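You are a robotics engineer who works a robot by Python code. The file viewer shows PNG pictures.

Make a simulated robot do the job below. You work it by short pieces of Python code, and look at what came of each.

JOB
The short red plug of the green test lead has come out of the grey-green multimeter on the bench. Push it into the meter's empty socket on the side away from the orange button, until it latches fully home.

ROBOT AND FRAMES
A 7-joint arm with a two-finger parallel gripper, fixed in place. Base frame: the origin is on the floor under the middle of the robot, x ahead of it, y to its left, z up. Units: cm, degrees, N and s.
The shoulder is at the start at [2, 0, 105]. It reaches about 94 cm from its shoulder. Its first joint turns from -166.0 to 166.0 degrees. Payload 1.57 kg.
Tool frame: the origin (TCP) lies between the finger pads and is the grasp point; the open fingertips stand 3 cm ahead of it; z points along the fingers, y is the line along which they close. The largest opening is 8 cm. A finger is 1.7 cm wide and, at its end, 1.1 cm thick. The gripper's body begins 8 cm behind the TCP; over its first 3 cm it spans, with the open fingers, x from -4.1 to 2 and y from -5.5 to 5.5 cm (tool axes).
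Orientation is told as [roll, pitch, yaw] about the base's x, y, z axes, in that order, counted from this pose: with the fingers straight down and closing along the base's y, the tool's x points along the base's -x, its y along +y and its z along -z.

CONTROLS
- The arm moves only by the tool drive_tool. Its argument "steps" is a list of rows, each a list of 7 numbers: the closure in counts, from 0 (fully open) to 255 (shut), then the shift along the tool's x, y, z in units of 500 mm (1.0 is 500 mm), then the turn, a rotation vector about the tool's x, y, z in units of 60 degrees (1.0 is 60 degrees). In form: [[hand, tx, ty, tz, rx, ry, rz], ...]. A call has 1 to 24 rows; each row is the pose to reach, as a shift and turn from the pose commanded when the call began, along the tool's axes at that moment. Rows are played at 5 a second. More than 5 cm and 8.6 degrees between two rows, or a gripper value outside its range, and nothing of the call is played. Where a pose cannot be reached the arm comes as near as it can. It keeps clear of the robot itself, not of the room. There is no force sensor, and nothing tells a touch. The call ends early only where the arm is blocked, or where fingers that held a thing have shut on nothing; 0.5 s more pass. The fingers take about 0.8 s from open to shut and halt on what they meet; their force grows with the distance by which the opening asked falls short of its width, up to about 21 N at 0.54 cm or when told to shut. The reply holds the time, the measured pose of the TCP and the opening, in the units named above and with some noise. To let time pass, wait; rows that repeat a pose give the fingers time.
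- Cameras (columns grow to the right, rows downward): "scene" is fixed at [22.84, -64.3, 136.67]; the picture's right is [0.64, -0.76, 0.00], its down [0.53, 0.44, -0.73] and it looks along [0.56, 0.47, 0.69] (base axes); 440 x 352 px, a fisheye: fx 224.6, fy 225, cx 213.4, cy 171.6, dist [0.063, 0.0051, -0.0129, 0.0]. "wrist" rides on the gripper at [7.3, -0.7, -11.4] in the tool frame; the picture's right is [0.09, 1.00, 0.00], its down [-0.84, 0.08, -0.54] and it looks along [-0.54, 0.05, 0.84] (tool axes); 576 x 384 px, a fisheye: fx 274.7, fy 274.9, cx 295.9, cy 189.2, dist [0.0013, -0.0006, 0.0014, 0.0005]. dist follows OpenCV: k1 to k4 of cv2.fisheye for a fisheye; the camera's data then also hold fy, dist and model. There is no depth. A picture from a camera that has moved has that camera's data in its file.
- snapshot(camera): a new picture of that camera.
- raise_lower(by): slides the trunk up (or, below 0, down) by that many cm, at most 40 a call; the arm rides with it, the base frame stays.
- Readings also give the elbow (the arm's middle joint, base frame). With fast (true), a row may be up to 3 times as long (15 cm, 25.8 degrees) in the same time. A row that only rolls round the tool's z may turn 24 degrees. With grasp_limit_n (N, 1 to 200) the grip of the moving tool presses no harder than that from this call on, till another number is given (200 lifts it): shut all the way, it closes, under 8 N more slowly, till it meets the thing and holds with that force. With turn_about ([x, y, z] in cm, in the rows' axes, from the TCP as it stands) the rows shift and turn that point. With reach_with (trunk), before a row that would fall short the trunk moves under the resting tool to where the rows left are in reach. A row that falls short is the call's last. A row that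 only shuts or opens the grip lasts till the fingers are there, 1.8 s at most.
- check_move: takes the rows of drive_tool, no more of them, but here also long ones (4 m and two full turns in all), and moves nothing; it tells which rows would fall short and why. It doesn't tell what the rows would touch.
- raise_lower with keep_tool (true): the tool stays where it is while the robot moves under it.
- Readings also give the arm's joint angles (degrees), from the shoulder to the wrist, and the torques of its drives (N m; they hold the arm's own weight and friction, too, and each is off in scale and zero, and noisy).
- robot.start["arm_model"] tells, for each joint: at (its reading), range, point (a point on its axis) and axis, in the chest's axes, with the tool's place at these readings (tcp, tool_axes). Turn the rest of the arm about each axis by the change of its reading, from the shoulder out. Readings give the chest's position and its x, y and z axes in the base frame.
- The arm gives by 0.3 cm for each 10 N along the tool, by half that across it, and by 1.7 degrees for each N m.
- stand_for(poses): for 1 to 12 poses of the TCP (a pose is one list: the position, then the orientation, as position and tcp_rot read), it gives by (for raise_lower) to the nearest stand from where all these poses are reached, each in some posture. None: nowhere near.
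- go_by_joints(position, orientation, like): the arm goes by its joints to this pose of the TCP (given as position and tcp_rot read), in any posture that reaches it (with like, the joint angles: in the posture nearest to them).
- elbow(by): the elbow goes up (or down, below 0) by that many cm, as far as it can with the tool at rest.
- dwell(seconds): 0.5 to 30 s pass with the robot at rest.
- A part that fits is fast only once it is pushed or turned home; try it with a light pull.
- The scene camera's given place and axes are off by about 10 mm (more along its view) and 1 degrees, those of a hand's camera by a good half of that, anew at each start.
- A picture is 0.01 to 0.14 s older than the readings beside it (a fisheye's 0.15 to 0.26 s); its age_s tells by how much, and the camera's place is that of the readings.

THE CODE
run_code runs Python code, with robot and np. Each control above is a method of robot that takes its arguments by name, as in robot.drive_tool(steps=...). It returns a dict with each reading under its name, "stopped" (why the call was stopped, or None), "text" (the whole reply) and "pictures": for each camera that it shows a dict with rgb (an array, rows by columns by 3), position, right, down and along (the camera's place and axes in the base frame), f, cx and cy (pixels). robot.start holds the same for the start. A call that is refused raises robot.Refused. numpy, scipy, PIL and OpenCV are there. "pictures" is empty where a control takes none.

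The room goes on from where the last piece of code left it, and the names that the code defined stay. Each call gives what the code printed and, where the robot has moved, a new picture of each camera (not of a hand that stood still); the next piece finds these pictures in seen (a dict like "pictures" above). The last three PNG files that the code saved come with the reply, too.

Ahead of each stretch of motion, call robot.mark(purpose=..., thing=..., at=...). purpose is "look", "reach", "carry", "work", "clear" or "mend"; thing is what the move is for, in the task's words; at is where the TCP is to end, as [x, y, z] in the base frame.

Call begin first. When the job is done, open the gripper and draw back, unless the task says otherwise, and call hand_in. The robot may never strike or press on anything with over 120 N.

Request:
begin()

```text
The code runs in /workdir/runs/start0.
time_s: 0.0
position: [31.48, 37.06, 105.51]
tcp_rot: [0.1, 0.0, 0.1]
gripper_width: 7.99
joint angles: [-45.0, 16.8, 7.9, 96.4, -2.5, 67.0, 53.6]
joint torques: [-0.31, -12.12, 0.64, -7.53, 0.13, 0.02, 0.03]
elbow: [11.19, 10.34, 138.53]
trunk travel left (down, up): [-6.5, 5.0]
chest position: [-0.1, 0.03, 105.08]
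chest axes: [[1.0, -0.0002, 0.0], [0.0002, 1.0, 0.0], [0.0, 0.0, 1.0]]
at 0 s; pictures: scene, wrist
```

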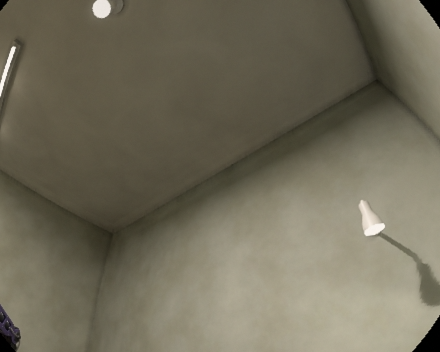

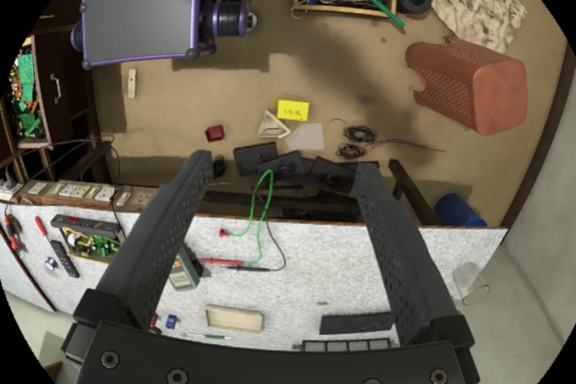

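```python
import pprint
s=robot.start
for k,v in s.items():
    if k!='pictures': print(k, ':', v)
for c,p in s['pictures'].items():
    print(c,{k:v for k,v in p.items() if k!='rgb'})
from PIL import Image
im=Image.fromarray(s['pictures']['wrist']['rgb'])
im.resize((1728,1152),Image.LANCZOS).save('w0.png')
im.crop((140,150,330,330)).resize((1330,1260),Image.LANCZOS).save('w0c.png')
```

```text
stopped : None
text : time_s: 0.0
position: [31.48, 37.06, 105.51]
tcp_rot: [0.1, 0.0, 0.1]
gripper_width: 7.99
joint angles: [-45.0, 16.8, 7.9, 96.4, -2.5, 67.0, 53.6]
joint torques: [-0.31, -12.12, 0.64, -7.53, 0.13, 0.02, 0.03]
elbow: [11.19, 10.34, 138.53]
trunk travel left (down, up): [-6.5, 5.0]
chest position: [-0.1, 0.03, 105.08]
chest axes: [[1.0, -0.0002, 0.0], [0.0002, 1.0, 0.0], [0.0, 0.0, 1.0]]
time_s : 0.0
position : [31.48, 37.06, 105.51]
tcp_rot : [0.1, 0.0, 0.1]
gripper_width : 7.99
joint angles : [-45.0, 16.8, 7.9, 96.4, -2.5, 67.0, 53.6]
joint torques : [-0.31, -12.12, 0.64, -7.53, 0.13, 0.02, 0.03]
elbow : [11.19, 10.34, 138.53]
trunk travel left (down, up) : [-6.5, 5.0]
chest position : [-0.1, 0.03, 105.08]
chest axes : [[1.0, -0.0002, 0.0], [0.0002, 1.0, 0.0], [0.0, 0.0, 1.0]]
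arm_model : {'at': [-45.05, 16.8, 7.91, 96.39, -2.47, 66.98, 53.6], 'range': [[-164.0, 164.0], [-84.0, 118.0], [-147.0, 147.0], [2.0, 147.0], [-164.0, 164.0], [-115.0, 115.0], [-172.0, 172.0]], 'point': [[2.0, 0.0, -15.0], [2.0, 0.0, 0.0], [4.21, 2.21, 10.34], [11.41, 10.13, 33.43], [18.49, 19.47, 32.36], [31.49, 37.1, 23.06], [31.49, 37.1, 16.06]], 'axis': [[0.0, 0.0, -1.0], [-0.7077, 0.7065, 0.0], [0.2042, 0.2046, 0.9573], [-0.794, 0.6066, 0.0398], [0.5463, 0.7407, -0.391], [-0.8048, 0.5936, 0.0], [-0.0001, 0.0, -1.0]], 'slides': [False, False, False, False, False, False, False], 'tcp': [31.49, 37.1, 0.56], 'tool_axes': [[-1.0, 0.0002, 0.0001], [0.0002, 1.0, 0.0], [-0.0001, 0.0, -1.0]]}
scene {'position': array([ 22.84, -64.3 , 136.67]), 'right': array([ 0.6446, -0.7645,  0.    ]), 'down': array([ 0.5251,  0.4427, -0.7268]), 'along': array([0.5557, 0.4685, 0.6868]), 'f': 224.6, 'cx': 213.4, 'cy': 171.6, 'fy': 225.0, 'dist': array([ 0.063 ,  0.0051, -0.0129,  0.    ]), 'model': 'fisheye', 'age_s': 0.189}
wrist {'position': array([ 24.22,  36.38, 117.1 ]), 'right': array([-9.110e-02,  9.959e-01, -9.000e-04]), 'down': array([0.8366, 0.0769, 0.5425]), 'along': array([ 0.5403,  0.0487, -0.8401]), 'f': 274.7, 'cx': 295.9, 'cy': 189.2, 'fy': 274.9, 'dist': array([ 0.0013, -0.0006,  0.0014,  0.0005]), 'model': 'fisheye', 'age_s': 0.2}
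at 0 s; pictures: w0.png, w0c.png
```

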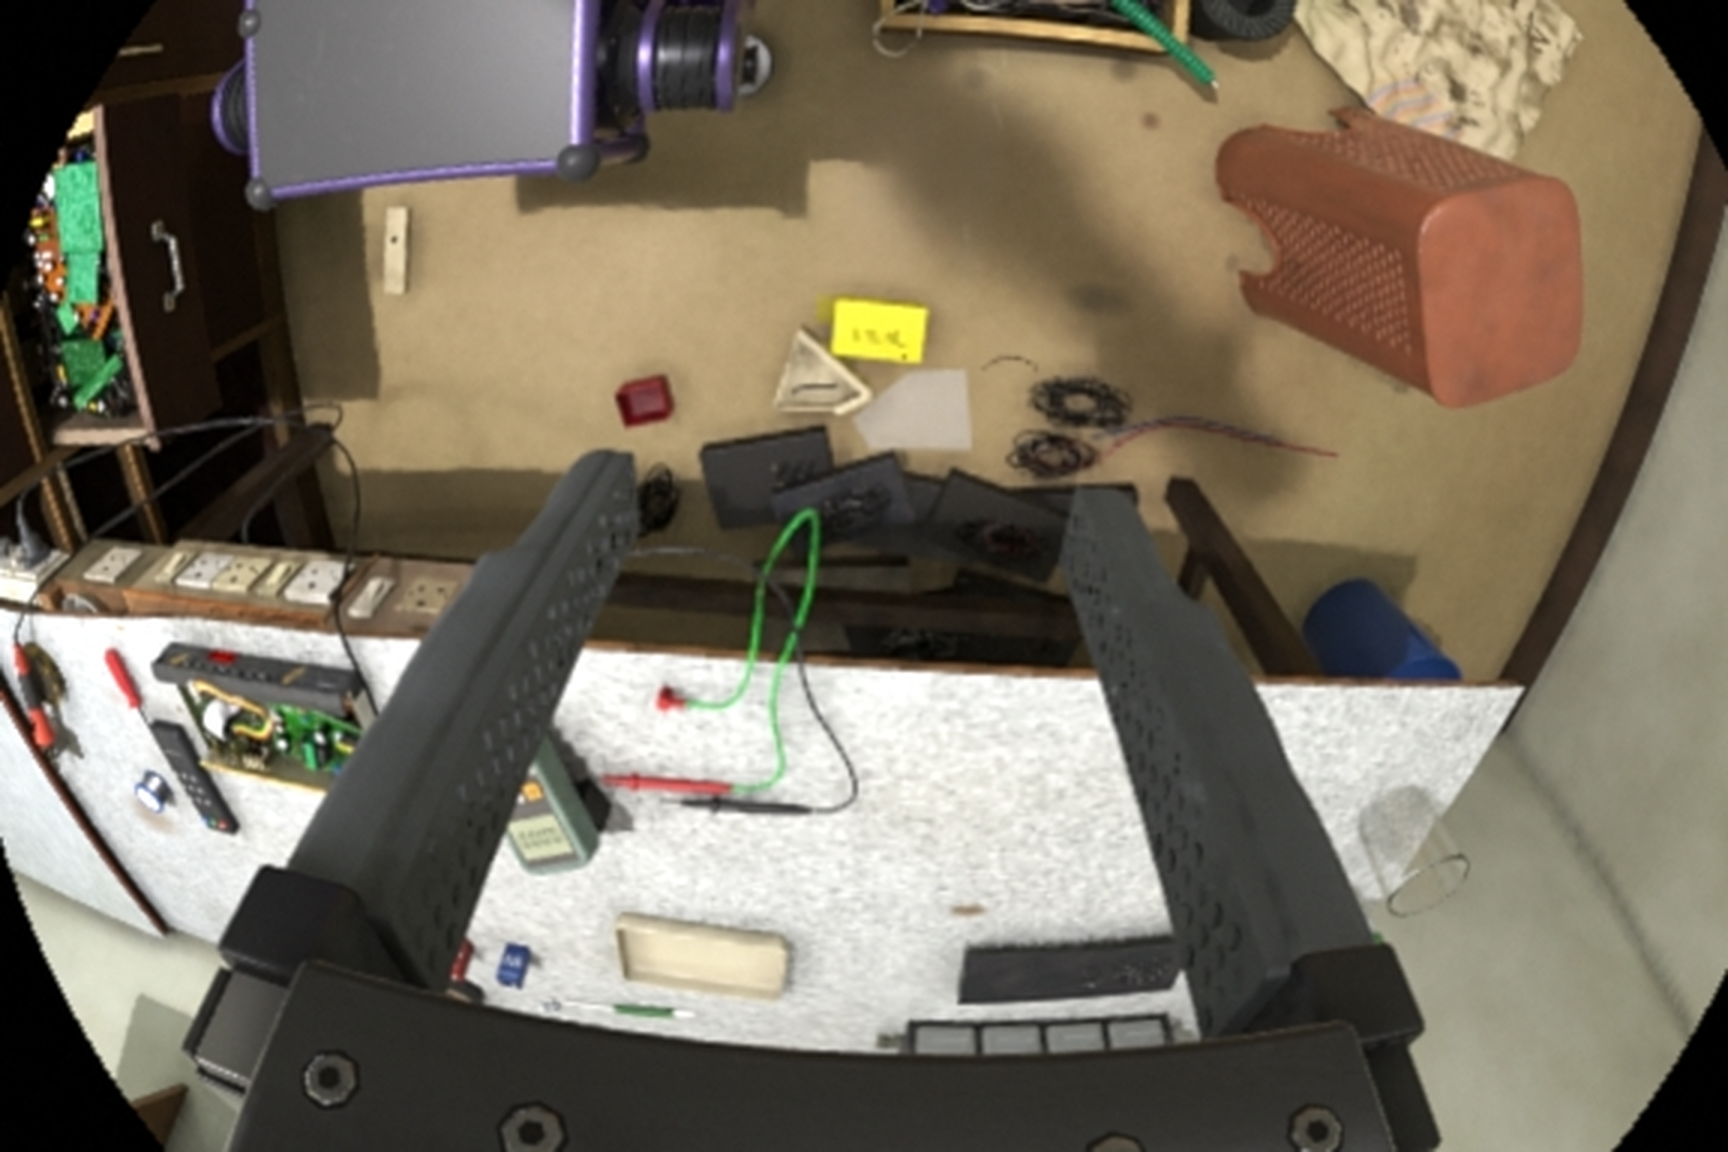

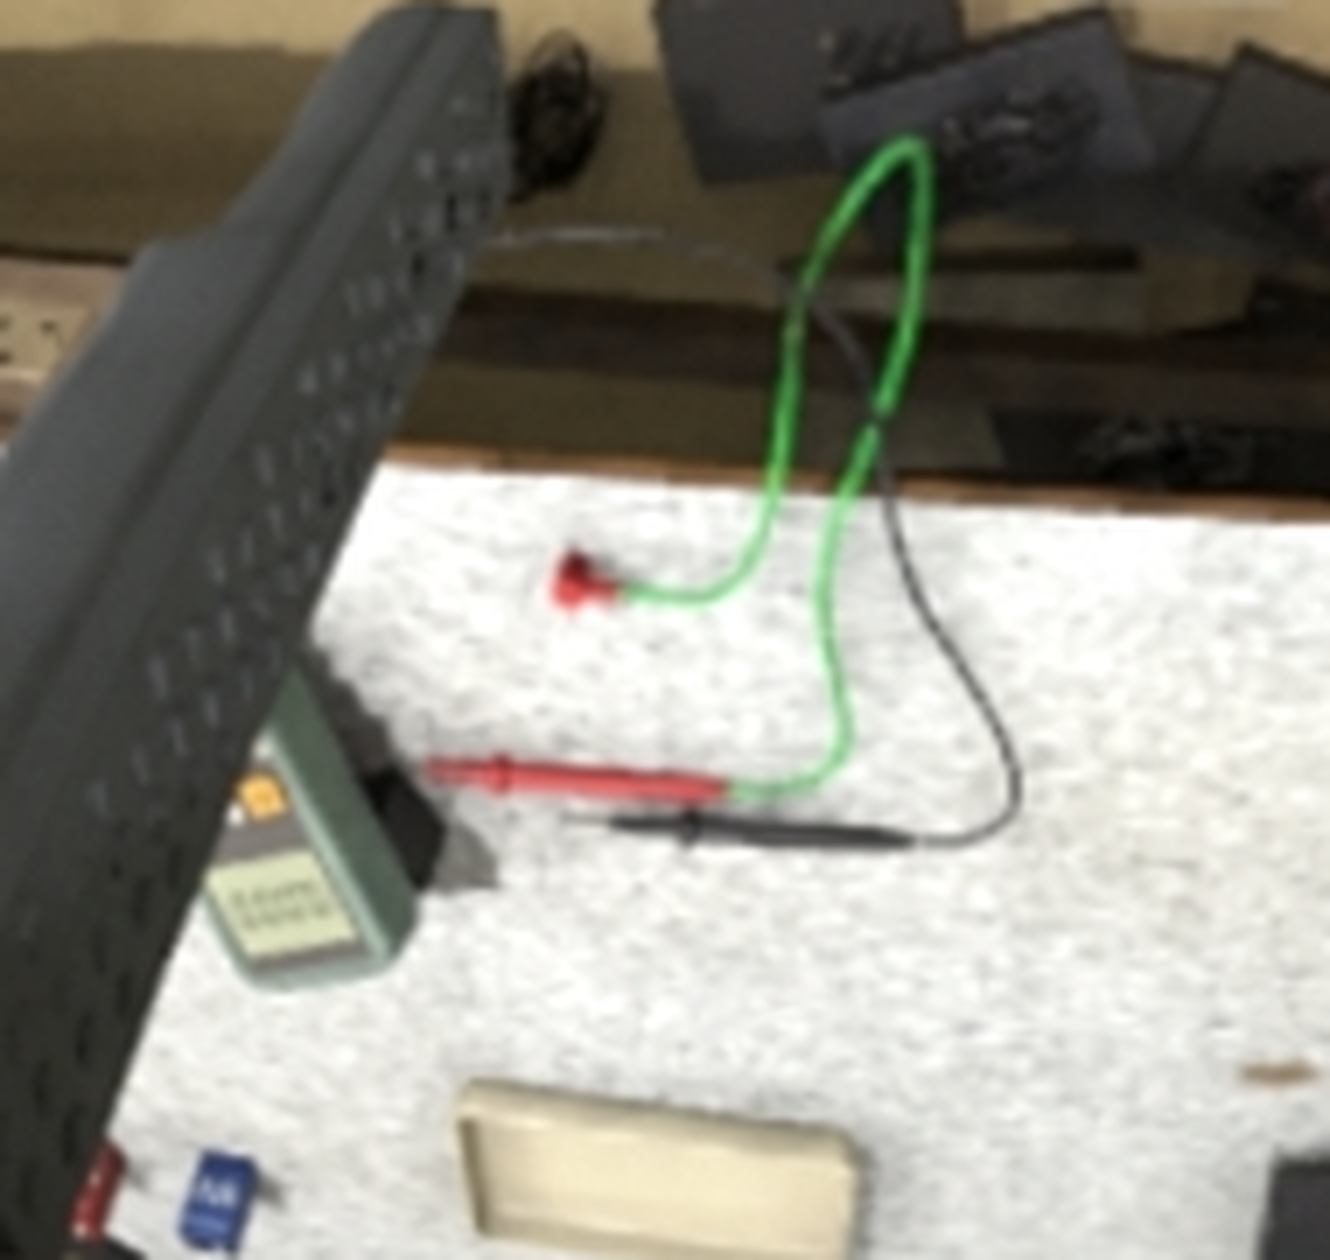

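```python
import cv2, pickle
from scipy.spatial.transform import Rotation as Rot
from PIL import Image, ImageDraw
def Kof(p): return np.array([[p['f'],0,p['cx']],[0,p['fy'],p['cy']],[0,0,1.]])
def Rc(p): 
    M=np.array([p['right'],p['down'],p['along']],float).T
    U,_,Vt=np.linalg.svd(M); return U@Vt
def ray(p,u,v):
    xd=(u-p['cx'])/p['f']; yd=(v-p['cy'])/p['fy']; td=np.hypot(xd,yd); k=p['dist']; t=td
    for _ in range(20): t=td/(1+k[0]*t**2+k[1]*t**4+k[2]*t**6+k[3]*t**8)
    d=np.array([np.sin(t)*xd/td,np.sin(t)*yd/td,np.cos(t)])
    return Rc(p)@d
def proj(p,X):
    X=np.atleast_2d(X).astype(float); c=(X-np.array(p['position']))@Rc(p)
    r=np.hypot(c[:,0],c[:,1])+1e-12; t=np.arctan2(r,c[:,2]); k=p['dist']
    td=t*(1+k[0]*t**2+k[1]*t**4+k[2]*t**6+k[3]*t**8)
    return np.stack([p['cx']+p['f']*td*c[:,0]/r,p['cy']+p['fy']*td*c[:,1]/r],1)
def onz(p,u,v,z):
    d=ray(p,u,v); o=np.array(p['position']); return o+d*(z-o[2])/d[2]
P0=robot.start['pictures']['wrist']
for z in (70,75,80,85,90):
    print(z,'plug',onz(P0,222,233,z).round(1),'meter',onz(P0,185,275,z+6).round(1),'edge',onz(P0,200,216,z).round(1),onz(P0,500,228,z).round(1))
# leg foot on the floor and the corner
print(onz(P0,393,161,0), onz(P0,108,143,0))
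for z in (70,75,80,85,90): print(onz(P0,508,228,z))
Image.fromarray(robot.start['pictures']['scene']['rgb']).resize((1320,1056),Image.LANCZOS).save('s0.png')
```

```text
70 plug [68.4 22.8 70. ] meter [78.7 13.4 76. ] edge [63.8 17.9 70. ] [62.3 98.5 70. ]
75 plug [63.7 24.3 75. ] meter [72.1 16.2 81. ] edge [59.6 19.9 75. ] [58.3 91.9 75. ]
80 plug [59.  25.7 80. ] meter [65.4 19.  86. ] edge [55.4 21.9 80. ] [54.2 85.3 80. ]
85 plug [54.3 27.2 85. ] meter [58.8 21.8 91. ] edge [51.2 23.8 85. ] [50.2 78.7 85. ]
90 plug [49.6 28.6 90. ] meter [52.2 24.6 96. ] edge [47.  25.8 90. ] [46.1 72.2 90. ]
[78.51275416 89.69386779  0.        ] [ 79.22674757 -60.8145872    0.        ]
[ 62.28634984 102.23138448  70.        ]
[58.24533605 95.24079165 75.        ]
[54.20432227 88.25019882 80.        ]
[50.16330849 81.25960598 85.        ]
[46.1222947  74.26901315 90.        ]
at 0 s; pictures: s0.png
```

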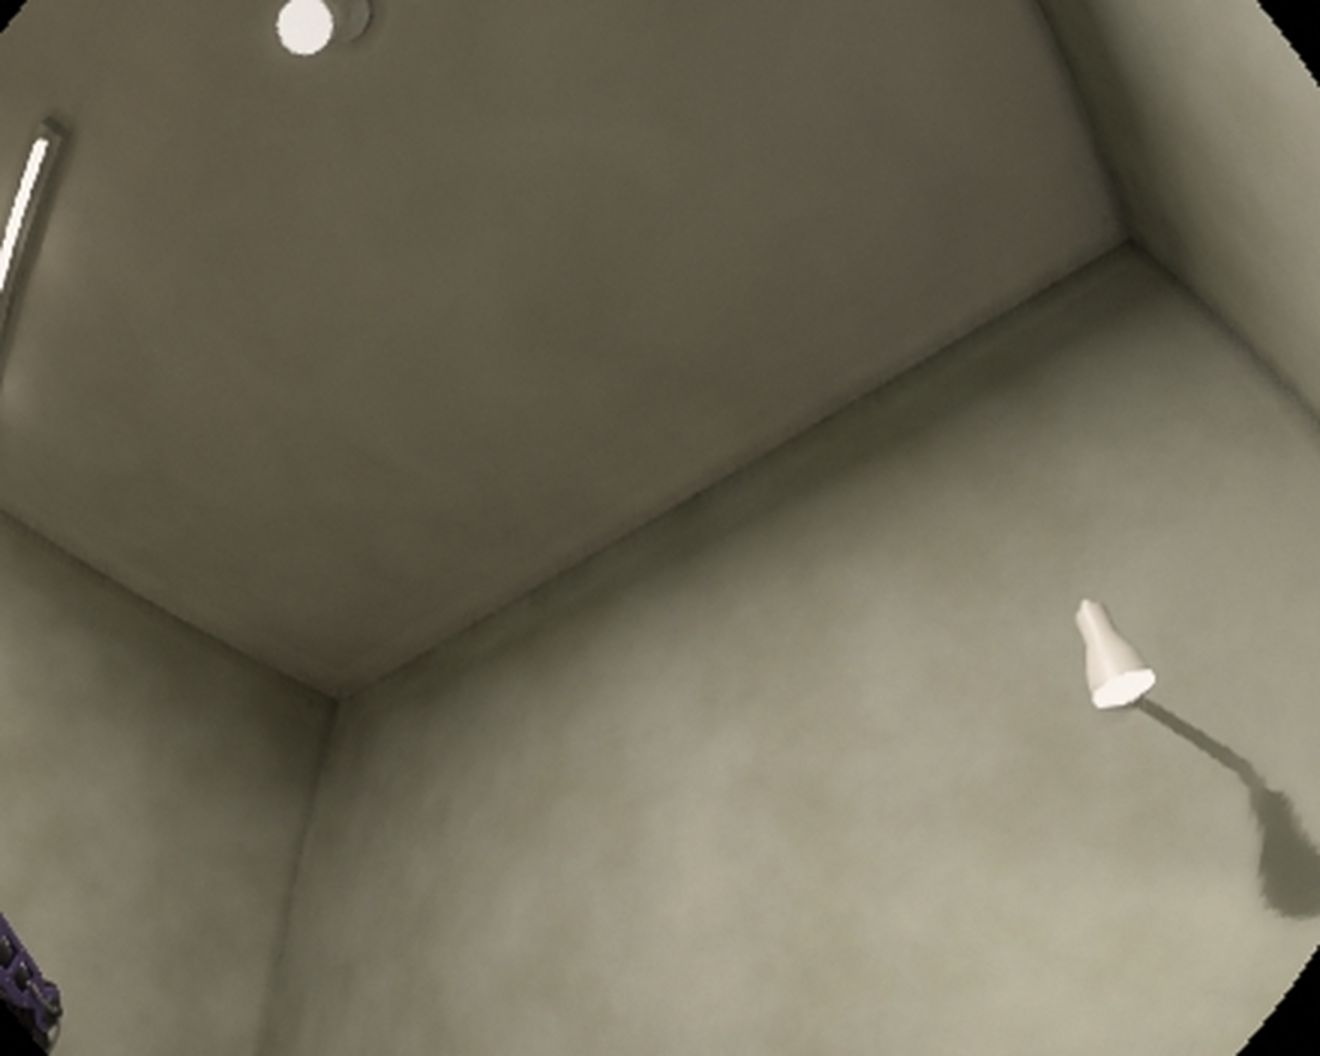

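```python
R0=np.diag([-1.,1,-1])
def rpy2R(a): return Rot.from_euler('xyz',a,degrees=True).as_matrix()@R0
def R2rpy(R): return Rot.from_matrix(R@R0.T).as_euler('xyz',degrees=True)
cmd={'p':np.array([31.43,37.1,105.57]),'R':rpy2R([0,0,0]),'h':0}
LOG=[]
def rows_for(way,hand=None,step=3.5,rstep=6.5,minrows=2,ease=True):
    """way: list of (p,R) waypoints; a smooth path through them"""
    from scipy.spatial.transform import Slerp
    ps=[cmd['p']]+[np.array(w[0],float) for w in way]; Rs=[cmd['R']]+[w[1] for w in way]
    L=[0]
    for i in range(1,len(ps)):
        L.append(L[-1]+max(np.linalg.norm(ps[i]-ps[i-1])/step,np.degrees(Rot.from_matrix(Rs[i-1].T@Rs[i]).magnitude())/rstep,1e-3))
    L=np.array(L); n=int(min(24,max(minrows,np.ceil(L[-1]*(1.25 if ease else 1)))))
    t=np.arange(1,n+1)/n
    if ease: t=0.5*t+0.5*(3*t**2-2*t**3)
    s=np.clip(t*L[-1],0,L[-1]); sl=Slerp(L,Rot.from_matrix(np.array(Rs)))
    from scipy.interpolate import PchipInterpolator
    pi=PchipInterpolator(L,np.array(ps)) if len(ps)>2 else (lambda x: ps[0]+(ps[1]-ps[0])*x/L[-1])
    h=cmd['h'] if hand is None else hand
    rows=[]
    for x in s:
        d=cmd['R'].T@(pi(x)-cmd['p'])/50; r=Rot.from_matrix(cmd['R'].T@sl(x).as_matrix()).as_rotvec(degrees=True)/60
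        rows.append([float(h)]+[float(a) for a in d]+[float(a) for a in r])
    return rows
def go(way,hand=None,kw={},**k):
    rows=rows_for(way,hand,**k)
    r=robot.drive_tool(steps=rows,**kw)
    cmd['p']=np.array(way[-1][0],float); cmd['R']=way[-1][1]
    if hand is not None: cmd['h']=hand
    print(len(rows),'rows; stopped:',r['stopped']); print(r['text']); print('cmd',cmd['p'].round(2),R2rpy(cmd['R']).round(1))
    LOG.append((dict(cmd),r)); return r
VIEWS=[]
def look(n=6):
    rs=[robot.snapshot(camera='wrist') for _ in range(n)]
    ps=[r['pictures']['wrist'] for r in rs]
    p=dict(ps[-1]); p['rgbf']=np.mean([q['rgb'].astype(float) for q in ps],0); p['rgb']=p['rgbf'].round().astype(np.uint8)
    for k in ('position','right','down','along'): p[k]=np.mean([q[k] for q in ps],0)
    if 'position' in rs[0]:
        p['tcp']=np.mean([r['position'] for r in rs],0); p['rot']=np.mean([r['tcp_rot'] for r in rs],0)
    p['cmd']=dict(cmd); p['sd']=np.std([q['position'] for q in ps],0)
    VIEWS.append(p); return p
def crop(p,box,s,name,pts=None,grid=None):
    im=Image.fromarray(p['rgb']).crop(box).resize(((box[2]-box[0])*s,(box[3]-box[1])*s),Image.BICUBIC)
    d=ImageDraw.Draw(im)
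    if grid:
        for u in range((box[0]//grid+1)*grid,box[2],grid):
            x=(u-box[0]+.5)*s; d.line([x,0,x,10],fill=(0,255,255)); d.text((x+2,10),str(u),fill=(0,200,255))
        for v in range((box[1]//grid+1)*grid,box[3],grid):
            y=(v-box[1]+.5)*s; d.line([0,y,10,y],fill=(0,255,255)); d.text((12,y-4),str(v),fill=(0,200,255))
    if pts is not None:
        for u,v in pts:
            x=(u-box[0]+.5)*s;y=(v-box[1]+.5)*s; d.ellipse([x-2,y-2,x+2,y+2],fill=(0,255,255))
    im.save(name)
V0=look(); print({k:v for k,v in V0.items() if 'rgb' not in k})
robot.mark(purpose='reach',thing='short red plug of the green test lead',at=[47,20,99])
r=go([([47,20,99],rpy2R([0,0,0]))])
V1=look()
crop(V1,(0,0,576,384),3,'a.png',grid=50)
```

```text
{'position': array([ 24.22,  36.38, 117.1 ]), 'right': array([-9.110e-02,  9.959e-01, -9.000e-04]), 'down': array([0.8366, 0.0769, 0.5425]), 'along': array([ 0.5403,  0.0487, -0.8401]), 'f': 274.7, 'cx': 295.9, 'cy': 189.2, 'fy': 274.9, 'dist': array([ 0.0013, -0.0006,  0.0014,  0.0005]), 'model': 'fisheye', 'age_s': 0.2, 'cmd': {'p': array([ 31.43,  37.1 , 105.57]), 'R': array([[-1.,  0.,  0.],
       [ 0.,  1.,  0.],
       [ 0.,  0., -1.]]), 'h': 0}, 'sd': array([0.00000000e+00, 0.00000000e+00, 1.42108547e-14])}
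9 rows; stopped: None
time_s: 2.3
position: [47.07, 19.97, 98.93]
tcp_rot: [0.1, 0.1, 0.1]
gripper_width: 7.99
joint angles: [-23.5, 23.3, 0.5, 98.1, -0.2, 58.6, 24.1]
joint torques: [-1.04, -13.18, 0.1, -6.86, 0.05, -0.05, 0.1]
elbow: [18.31, 7.08, 136.55]
joints allow a turn about the tool's z of: [190.0, -240.0]
trunk travel left (down, up): [-6.5, 5.0]
chest position: [-0.11, 0.03, 105.08]
chest axes: [[1.0, 0.0, 0.0001], [0.0, 1.0, 0.0], [-0.0001, 0.0, 1.0]]
cmd [47. 20. 99.] [0. 0. 0.]
at 2 s; pictures: scene, wrist, a.png
```

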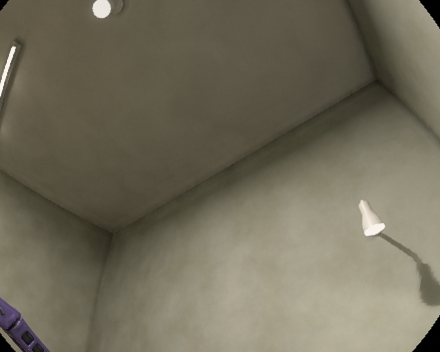

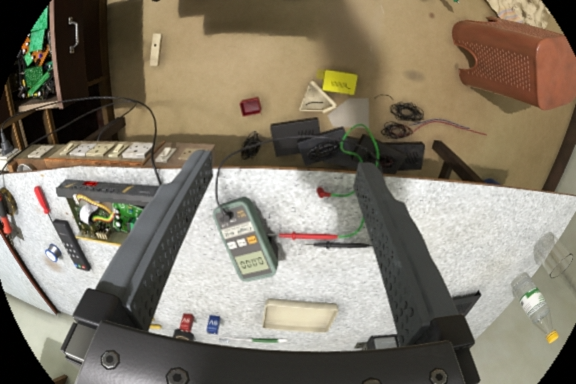

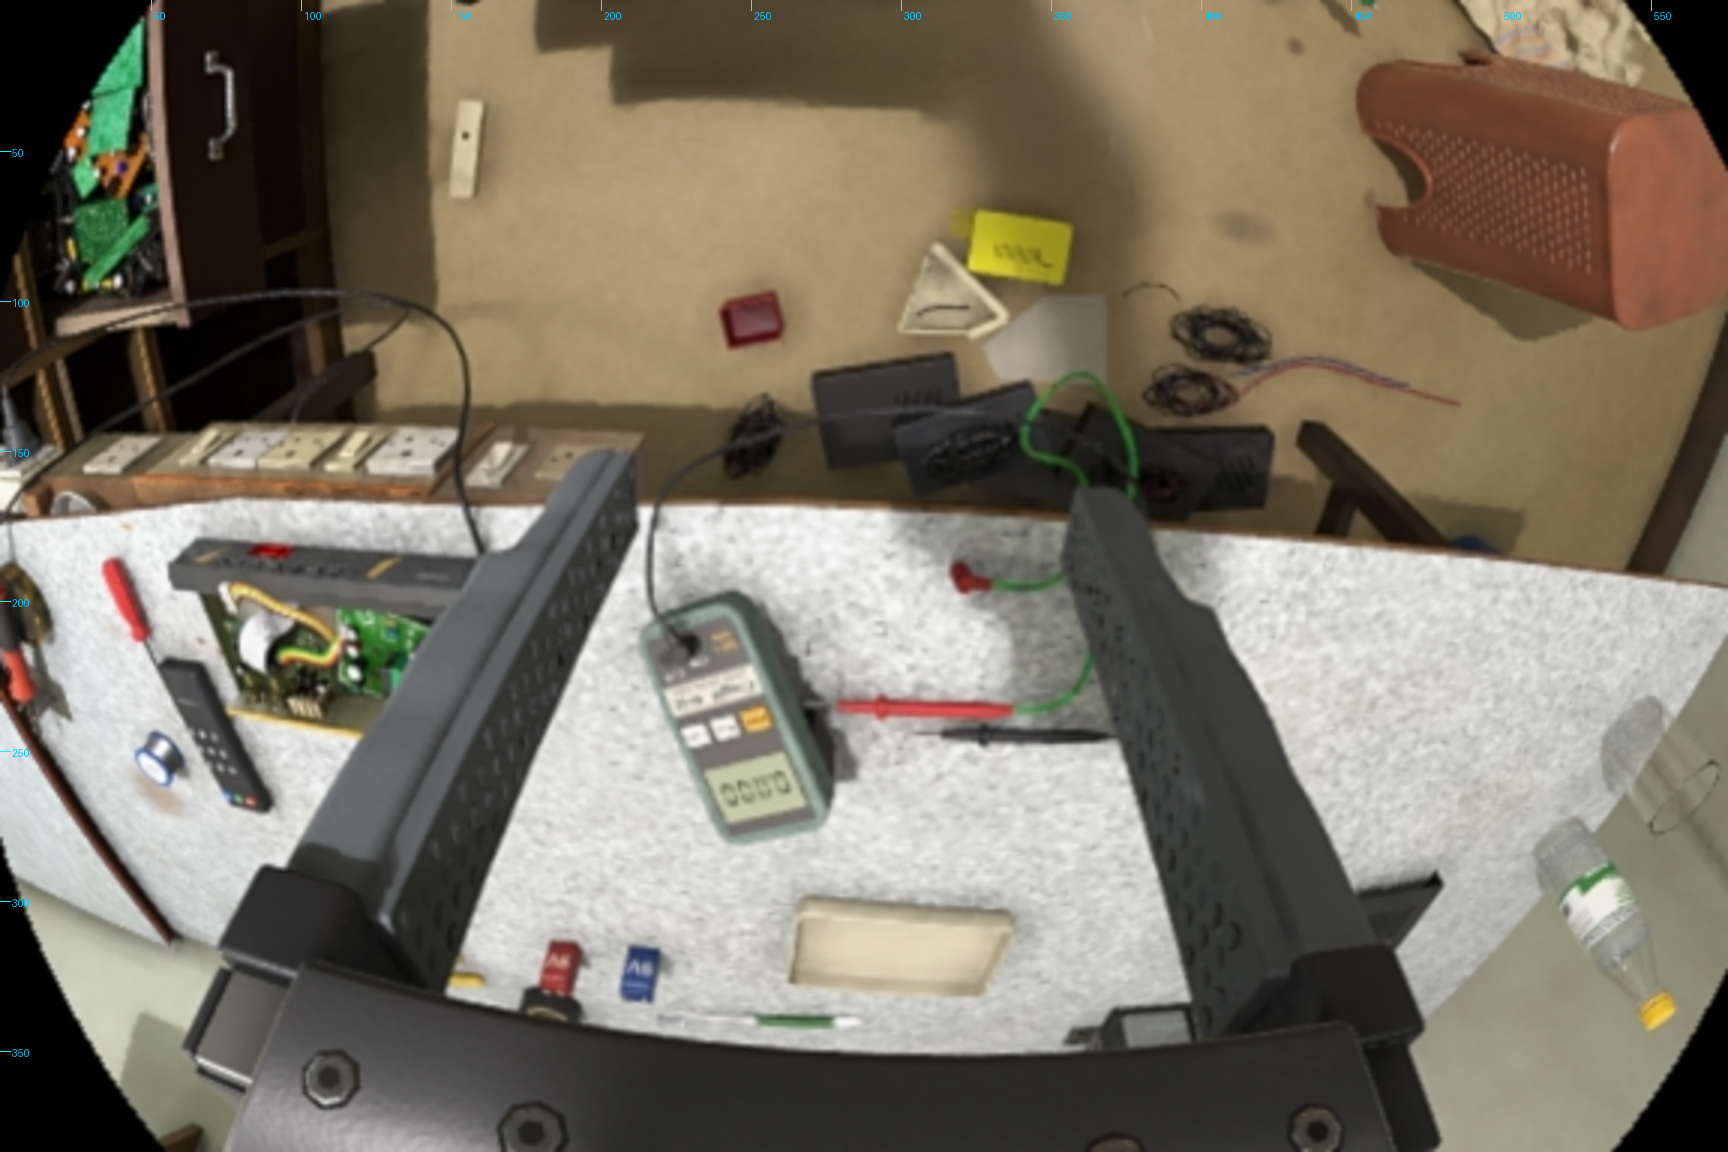

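```python
V1=look(16)
print({k:v for k,v in V1.items() if 'rgb' not in k})
print(robot.snapshot(camera='wrist').keys(), robot.snapshot(camera='wrist')['text'])
crop(V1,(200,160,370,290),9,'a.png',grid=10)
crop(V0,(150,200,300,340),9,'b.png',grid=10)
def tri(obs):
    A=np.zeros((3,3));b=np.zeros(3)
    for p,u,v in obs:
        d=ray(p,u,v); M=np.eye(3)-np.outer(d,d); A+=M; b+=M@np.array(p['position'])
    X=np.linalg.solve(A,b); return X,[ (proj(p,X)[0]-[u,v]).round(1) for p,u,v in obs]
print('plug',tri([(V0,221.5,233),(V1,320.5,192)]))
print('probe guard',tri([(V0,211.3,260),(V1,293.3,235.3)]))
print('probe end',tri([(V0,243.5,262.5),(V1,337,236.5)]))
print('orange',tri([(V0,176.7,263.3),(V1,251.5,239.7)]))
print('blk guard',tri([(V0,238,268),(V1,327.5,244.5)]))
```

```text
{'position': array([ 39.8 ,  19.22, 110.61]), 'right': array([-0.0926,  0.9957,  0.0028]), 'down': array([0.8373, 0.0763, 0.5413]), 'along': array([ 0.5388,  0.0524, -0.8408]), 'f': 274.7, 'cx': 295.9, 'cy': 189.2, 'fy': 274.9, 'dist': array([ 0.0013, -0.0006,  0.0014,  0.0005]), 'model': 'fisheye', 'age_s': 0.195, 'cmd': {'p': array([47., 20., 99.]), 'R': array([[-1.,  0.,  0.],
       [ 0.,  1.,  0.],
       [ 0.,  0., -1.]]), 'h': 0}, 'sd': array([0.00000000e+00, 0.00000000e+00, 4.26325641e-14])}
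dict_keys(['stopped', 'text', 'taken', 'pictures']) taken
plug (array([61.19982058, 24.9001057 , 77.57069468]), [array([-0.1, -0.3]), array([0.2, 0.4])])
probe guard (array([70.17159259, 21.71063269, 77.22544559]), [array([-0., -0.]), array([0., 0.])])
probe end (array([70.00878933, 29.00479124, 77.07969921]), [array([-0. , -0.1]), array([0. , 0.1])])
orange (array([67.56098282, 15.40299048, 81.69441861]), [array([0. , 0.1]), array([-0.1, -0.2])])
blk guard (array([71.86192806, 27.69330192, 77.23006714]), [array([-0.1, -0.2]), array([0.1, 0.3])])
at 2 s; pictures: a.png, b.png
```

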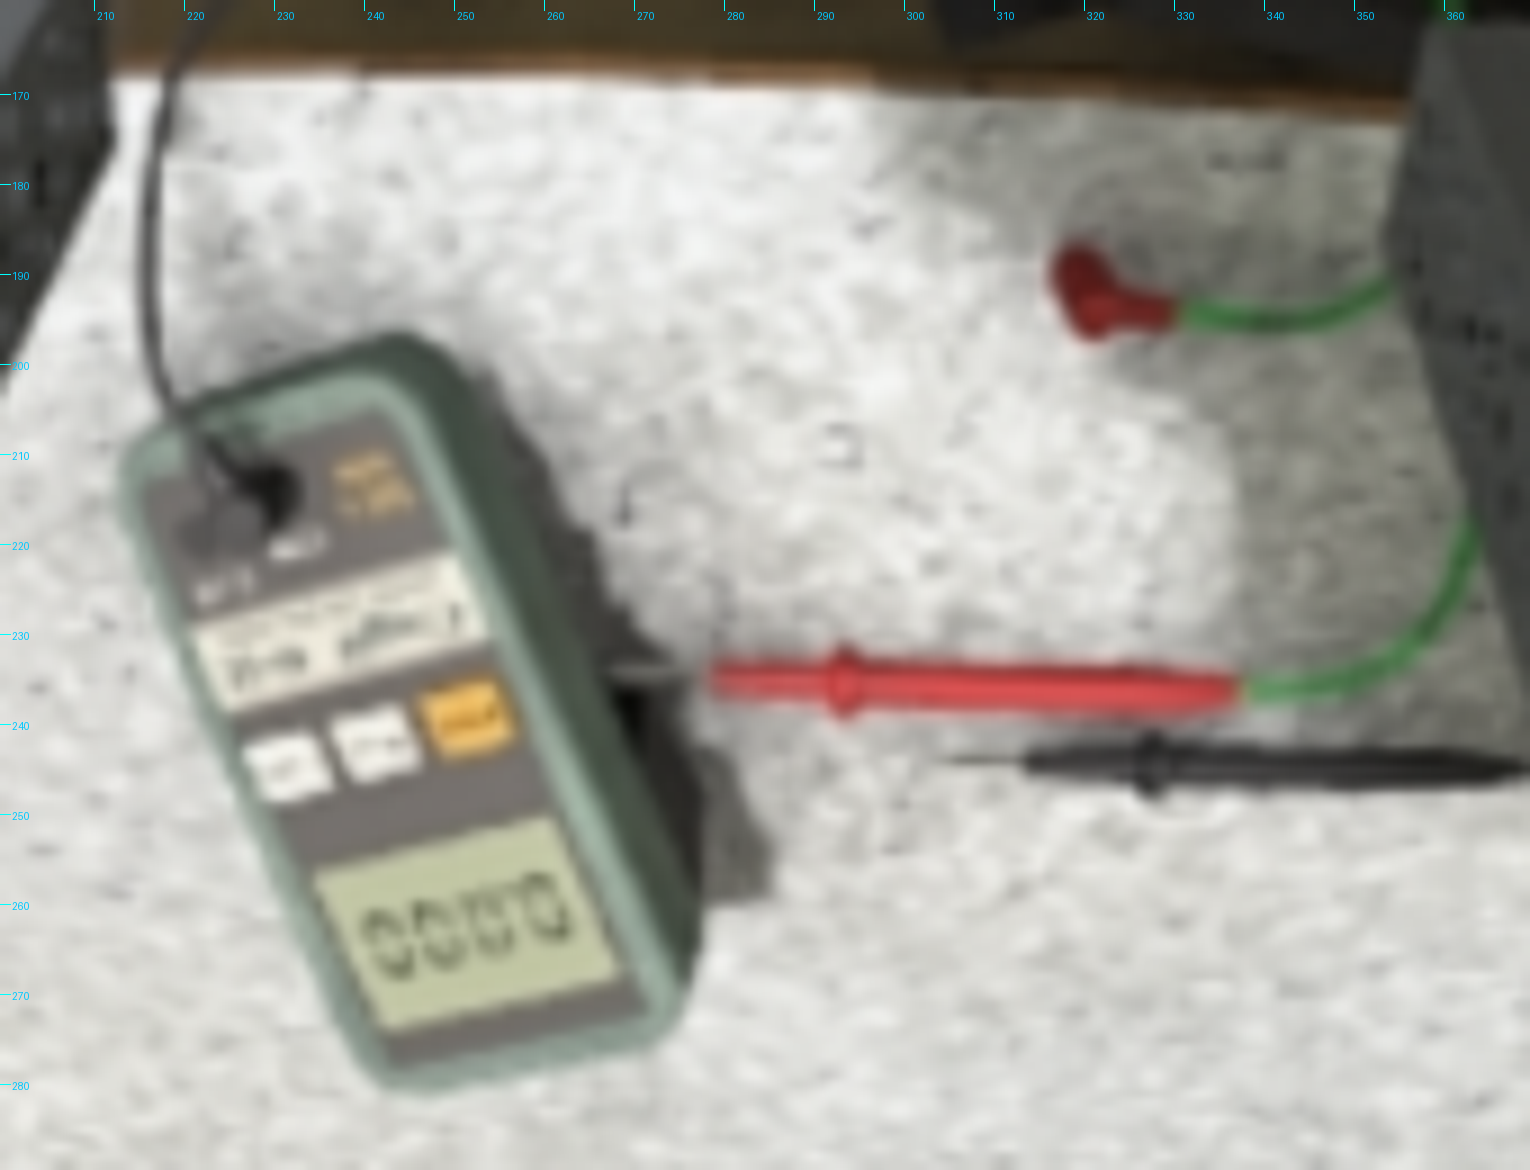

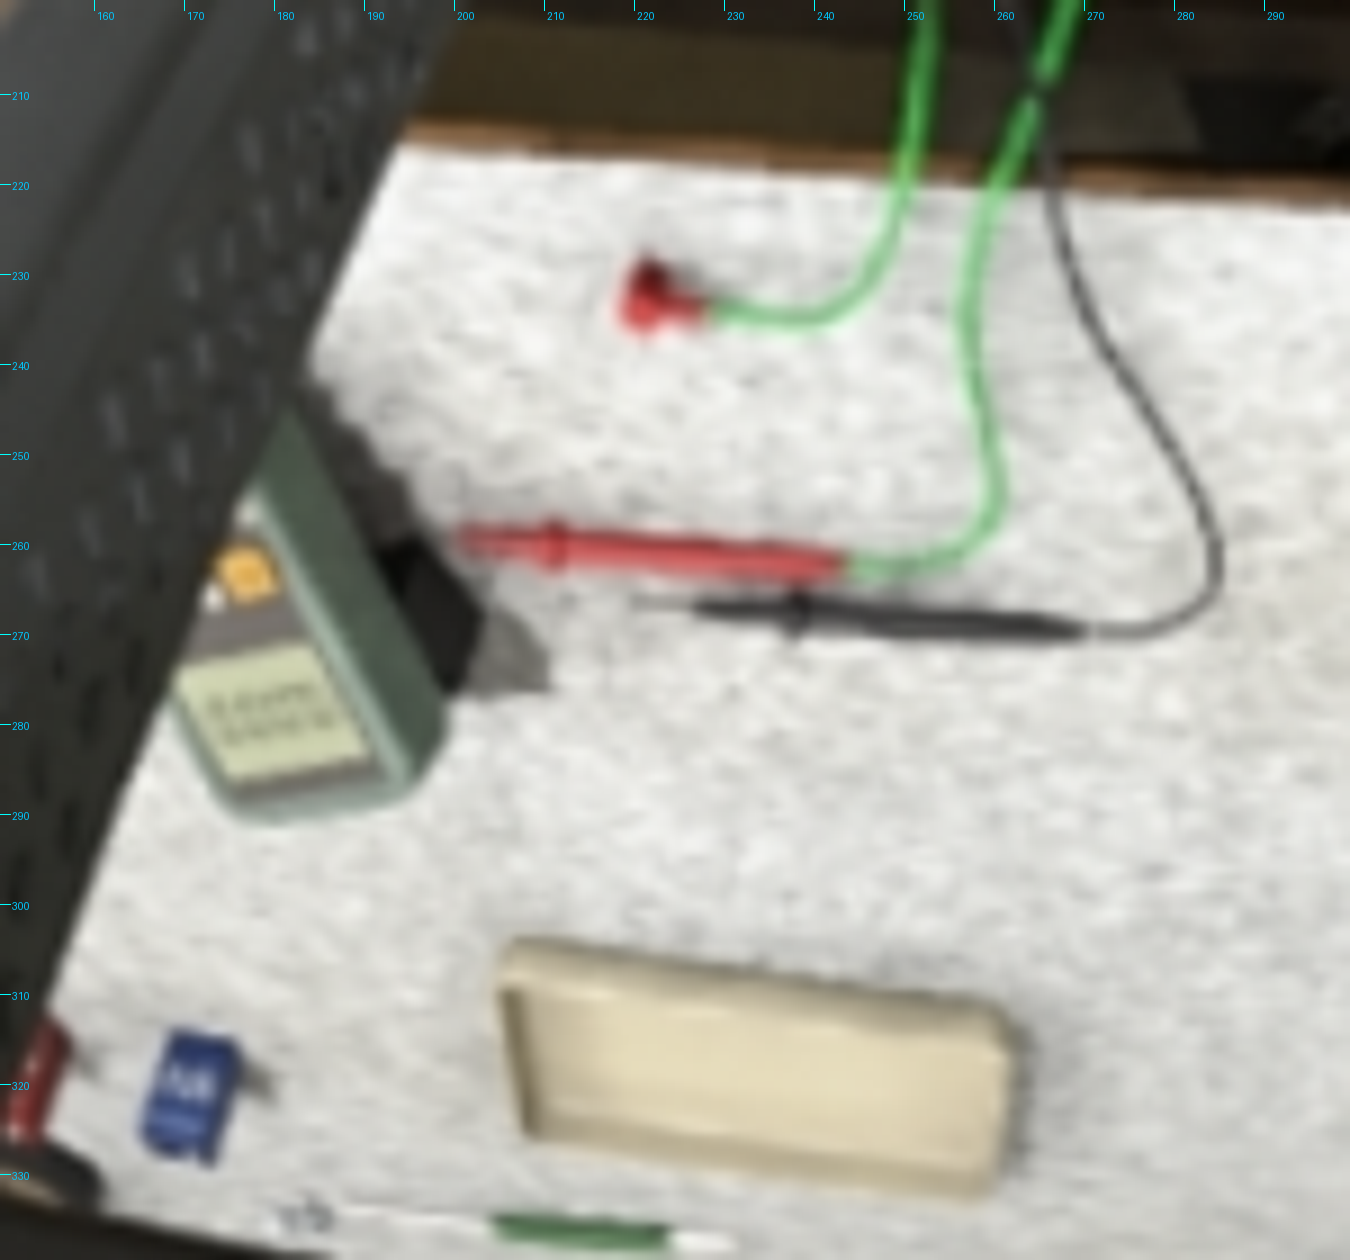

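```python
a=tri([(V0,183.8,271.0),(V1,260.5,250.3)]);b=tri([(V0,190.8,283.3),(V1,268.3,267.8)]);c=tri([(V0,175.0,286.8),(V1,242,274)])
o=tri([(V0,176.7,263.3),(V1,251.5,239.4)])
for q in (a,b,c,o): print(q)
pts=np.array([q[0] for q in (a,b,c)])
n=np.cross(pts[1]-pts[0],pts[2]-pts[1]); n/=np.linalg.norm(n); n*=np.sign(n[2]); print(n,np.degrees(np.arccos(n[2])))
def onplane(p,u,v,X0,n):
    d=ray(p,u,v); o=np.array(p['position']); return o+d*((X0-o)@n)/(d@n)
for uv in [(222.5,218),(230,215),(241,213.5),(214.5,213),(242.5,204.5)]: print(uv,onplane(V1,*uv,pts[0],n).round(2))
print(tri([(V0,221.8,230.3),(V1,319.4,189.5)]),tri([(V0,220.7,234),(V1,320.8,194.5)]),tri([(V0,228,233.7),(V1,330.3,194.2)]))
```

```text
(array([69.27557918, 16.78385245, 82.07383806]), [array([-0. , -0.1]), array([0. , 0.1])])
(array([72.14195386, 18.08029598, 82.93853513]), [array([-0. , -0.1]), array([0. , 0.2])])
(array([73.96017672, 13.99861722, 83.22412949]), [array([-0.1, -0.4]), array([0.1, 0.5])])
(array([67.51087753, 15.41227151, 81.71111701]), [array([0., 0.]), array([-0., -0.])])
[-0.26696926 -0.05159043  0.96232315] 15.777857162111719
(222.5, 218) [64.91 11.05 80.56]
(230, 215) [64.32 12.17 80.45]
(241, 213.5) [63.9  13.78 80.42]
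(214.5, 213) [64.31  9.85 80.32]
(242.5, 204.5) [62.57 13.96 80.06]
(array([61.26902536, 24.79557422, 76.7469042 ]), [array([-0.1, -0.1]), array([0.1, 0.2])]) (array([61.22351904, 24.87003252, 78.00209933]), [array([0.1, 0.2]), array([-0.1, -0.3])]) (array([61.24797755, 26.29534318, 77.68962843]), [array([0.1, 0.2]), array([-0.1, -0.3])])
at 2 s; pictures: none, as the robot has not moved
```

```python
robot.mark(purpose='look',thing="meter's empty socket and the red plug",at=[63,14,87.5])
r=go([([63,14,87.5],rpy2R([0,0,0]))])
V2=look(16)
crop(V2,(0,0,576,384),3,'a.png',grid=50)
u,v=proj(V2,[64.5,12,80.6])[0].astype(int); crop(V2,(u-55,v-45,u+65,v+55),12,'b.png',grid=10)
u,v=proj(V2,[61.2,25.2,77.5])[0].astype(int); crop(V2,(u-30,v-30,u+50,v+30),16,'c.png',grid=10)
```

```text
8 rows; stopped: None
time_s: 4.3
position: [63.21, 13.86, 87.45]
tcp_rot: [0.0, 0.2, -0.1]
gripper_width: 7.99
joint angles: [-13.1, 52.1, -0.5, 67.7, 0.5, 60.4, 12.5]
joint torques: [-0.56, -19.63, 0.18, -6.87, 0.07, -0.03, 0.06]
elbow: [31.45, 6.78, 124.42]
joints allow a turn about the tool's z of: [180.0, -210.0]
trunk travel left (down, up): [-6.5, 5.0]
chest position: [-0.09, 0.03, 105.08]
chest axes: [[1.0, 0.0, -0.0001], [0.0, 1.0, 0.0], [0.0001, 0.0, 1.0]]
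cmd [63.  14.  87.5] [0. 0. 0.]
at 4 s; pictures: scene, wrist, a.png, b.png, c.png
```

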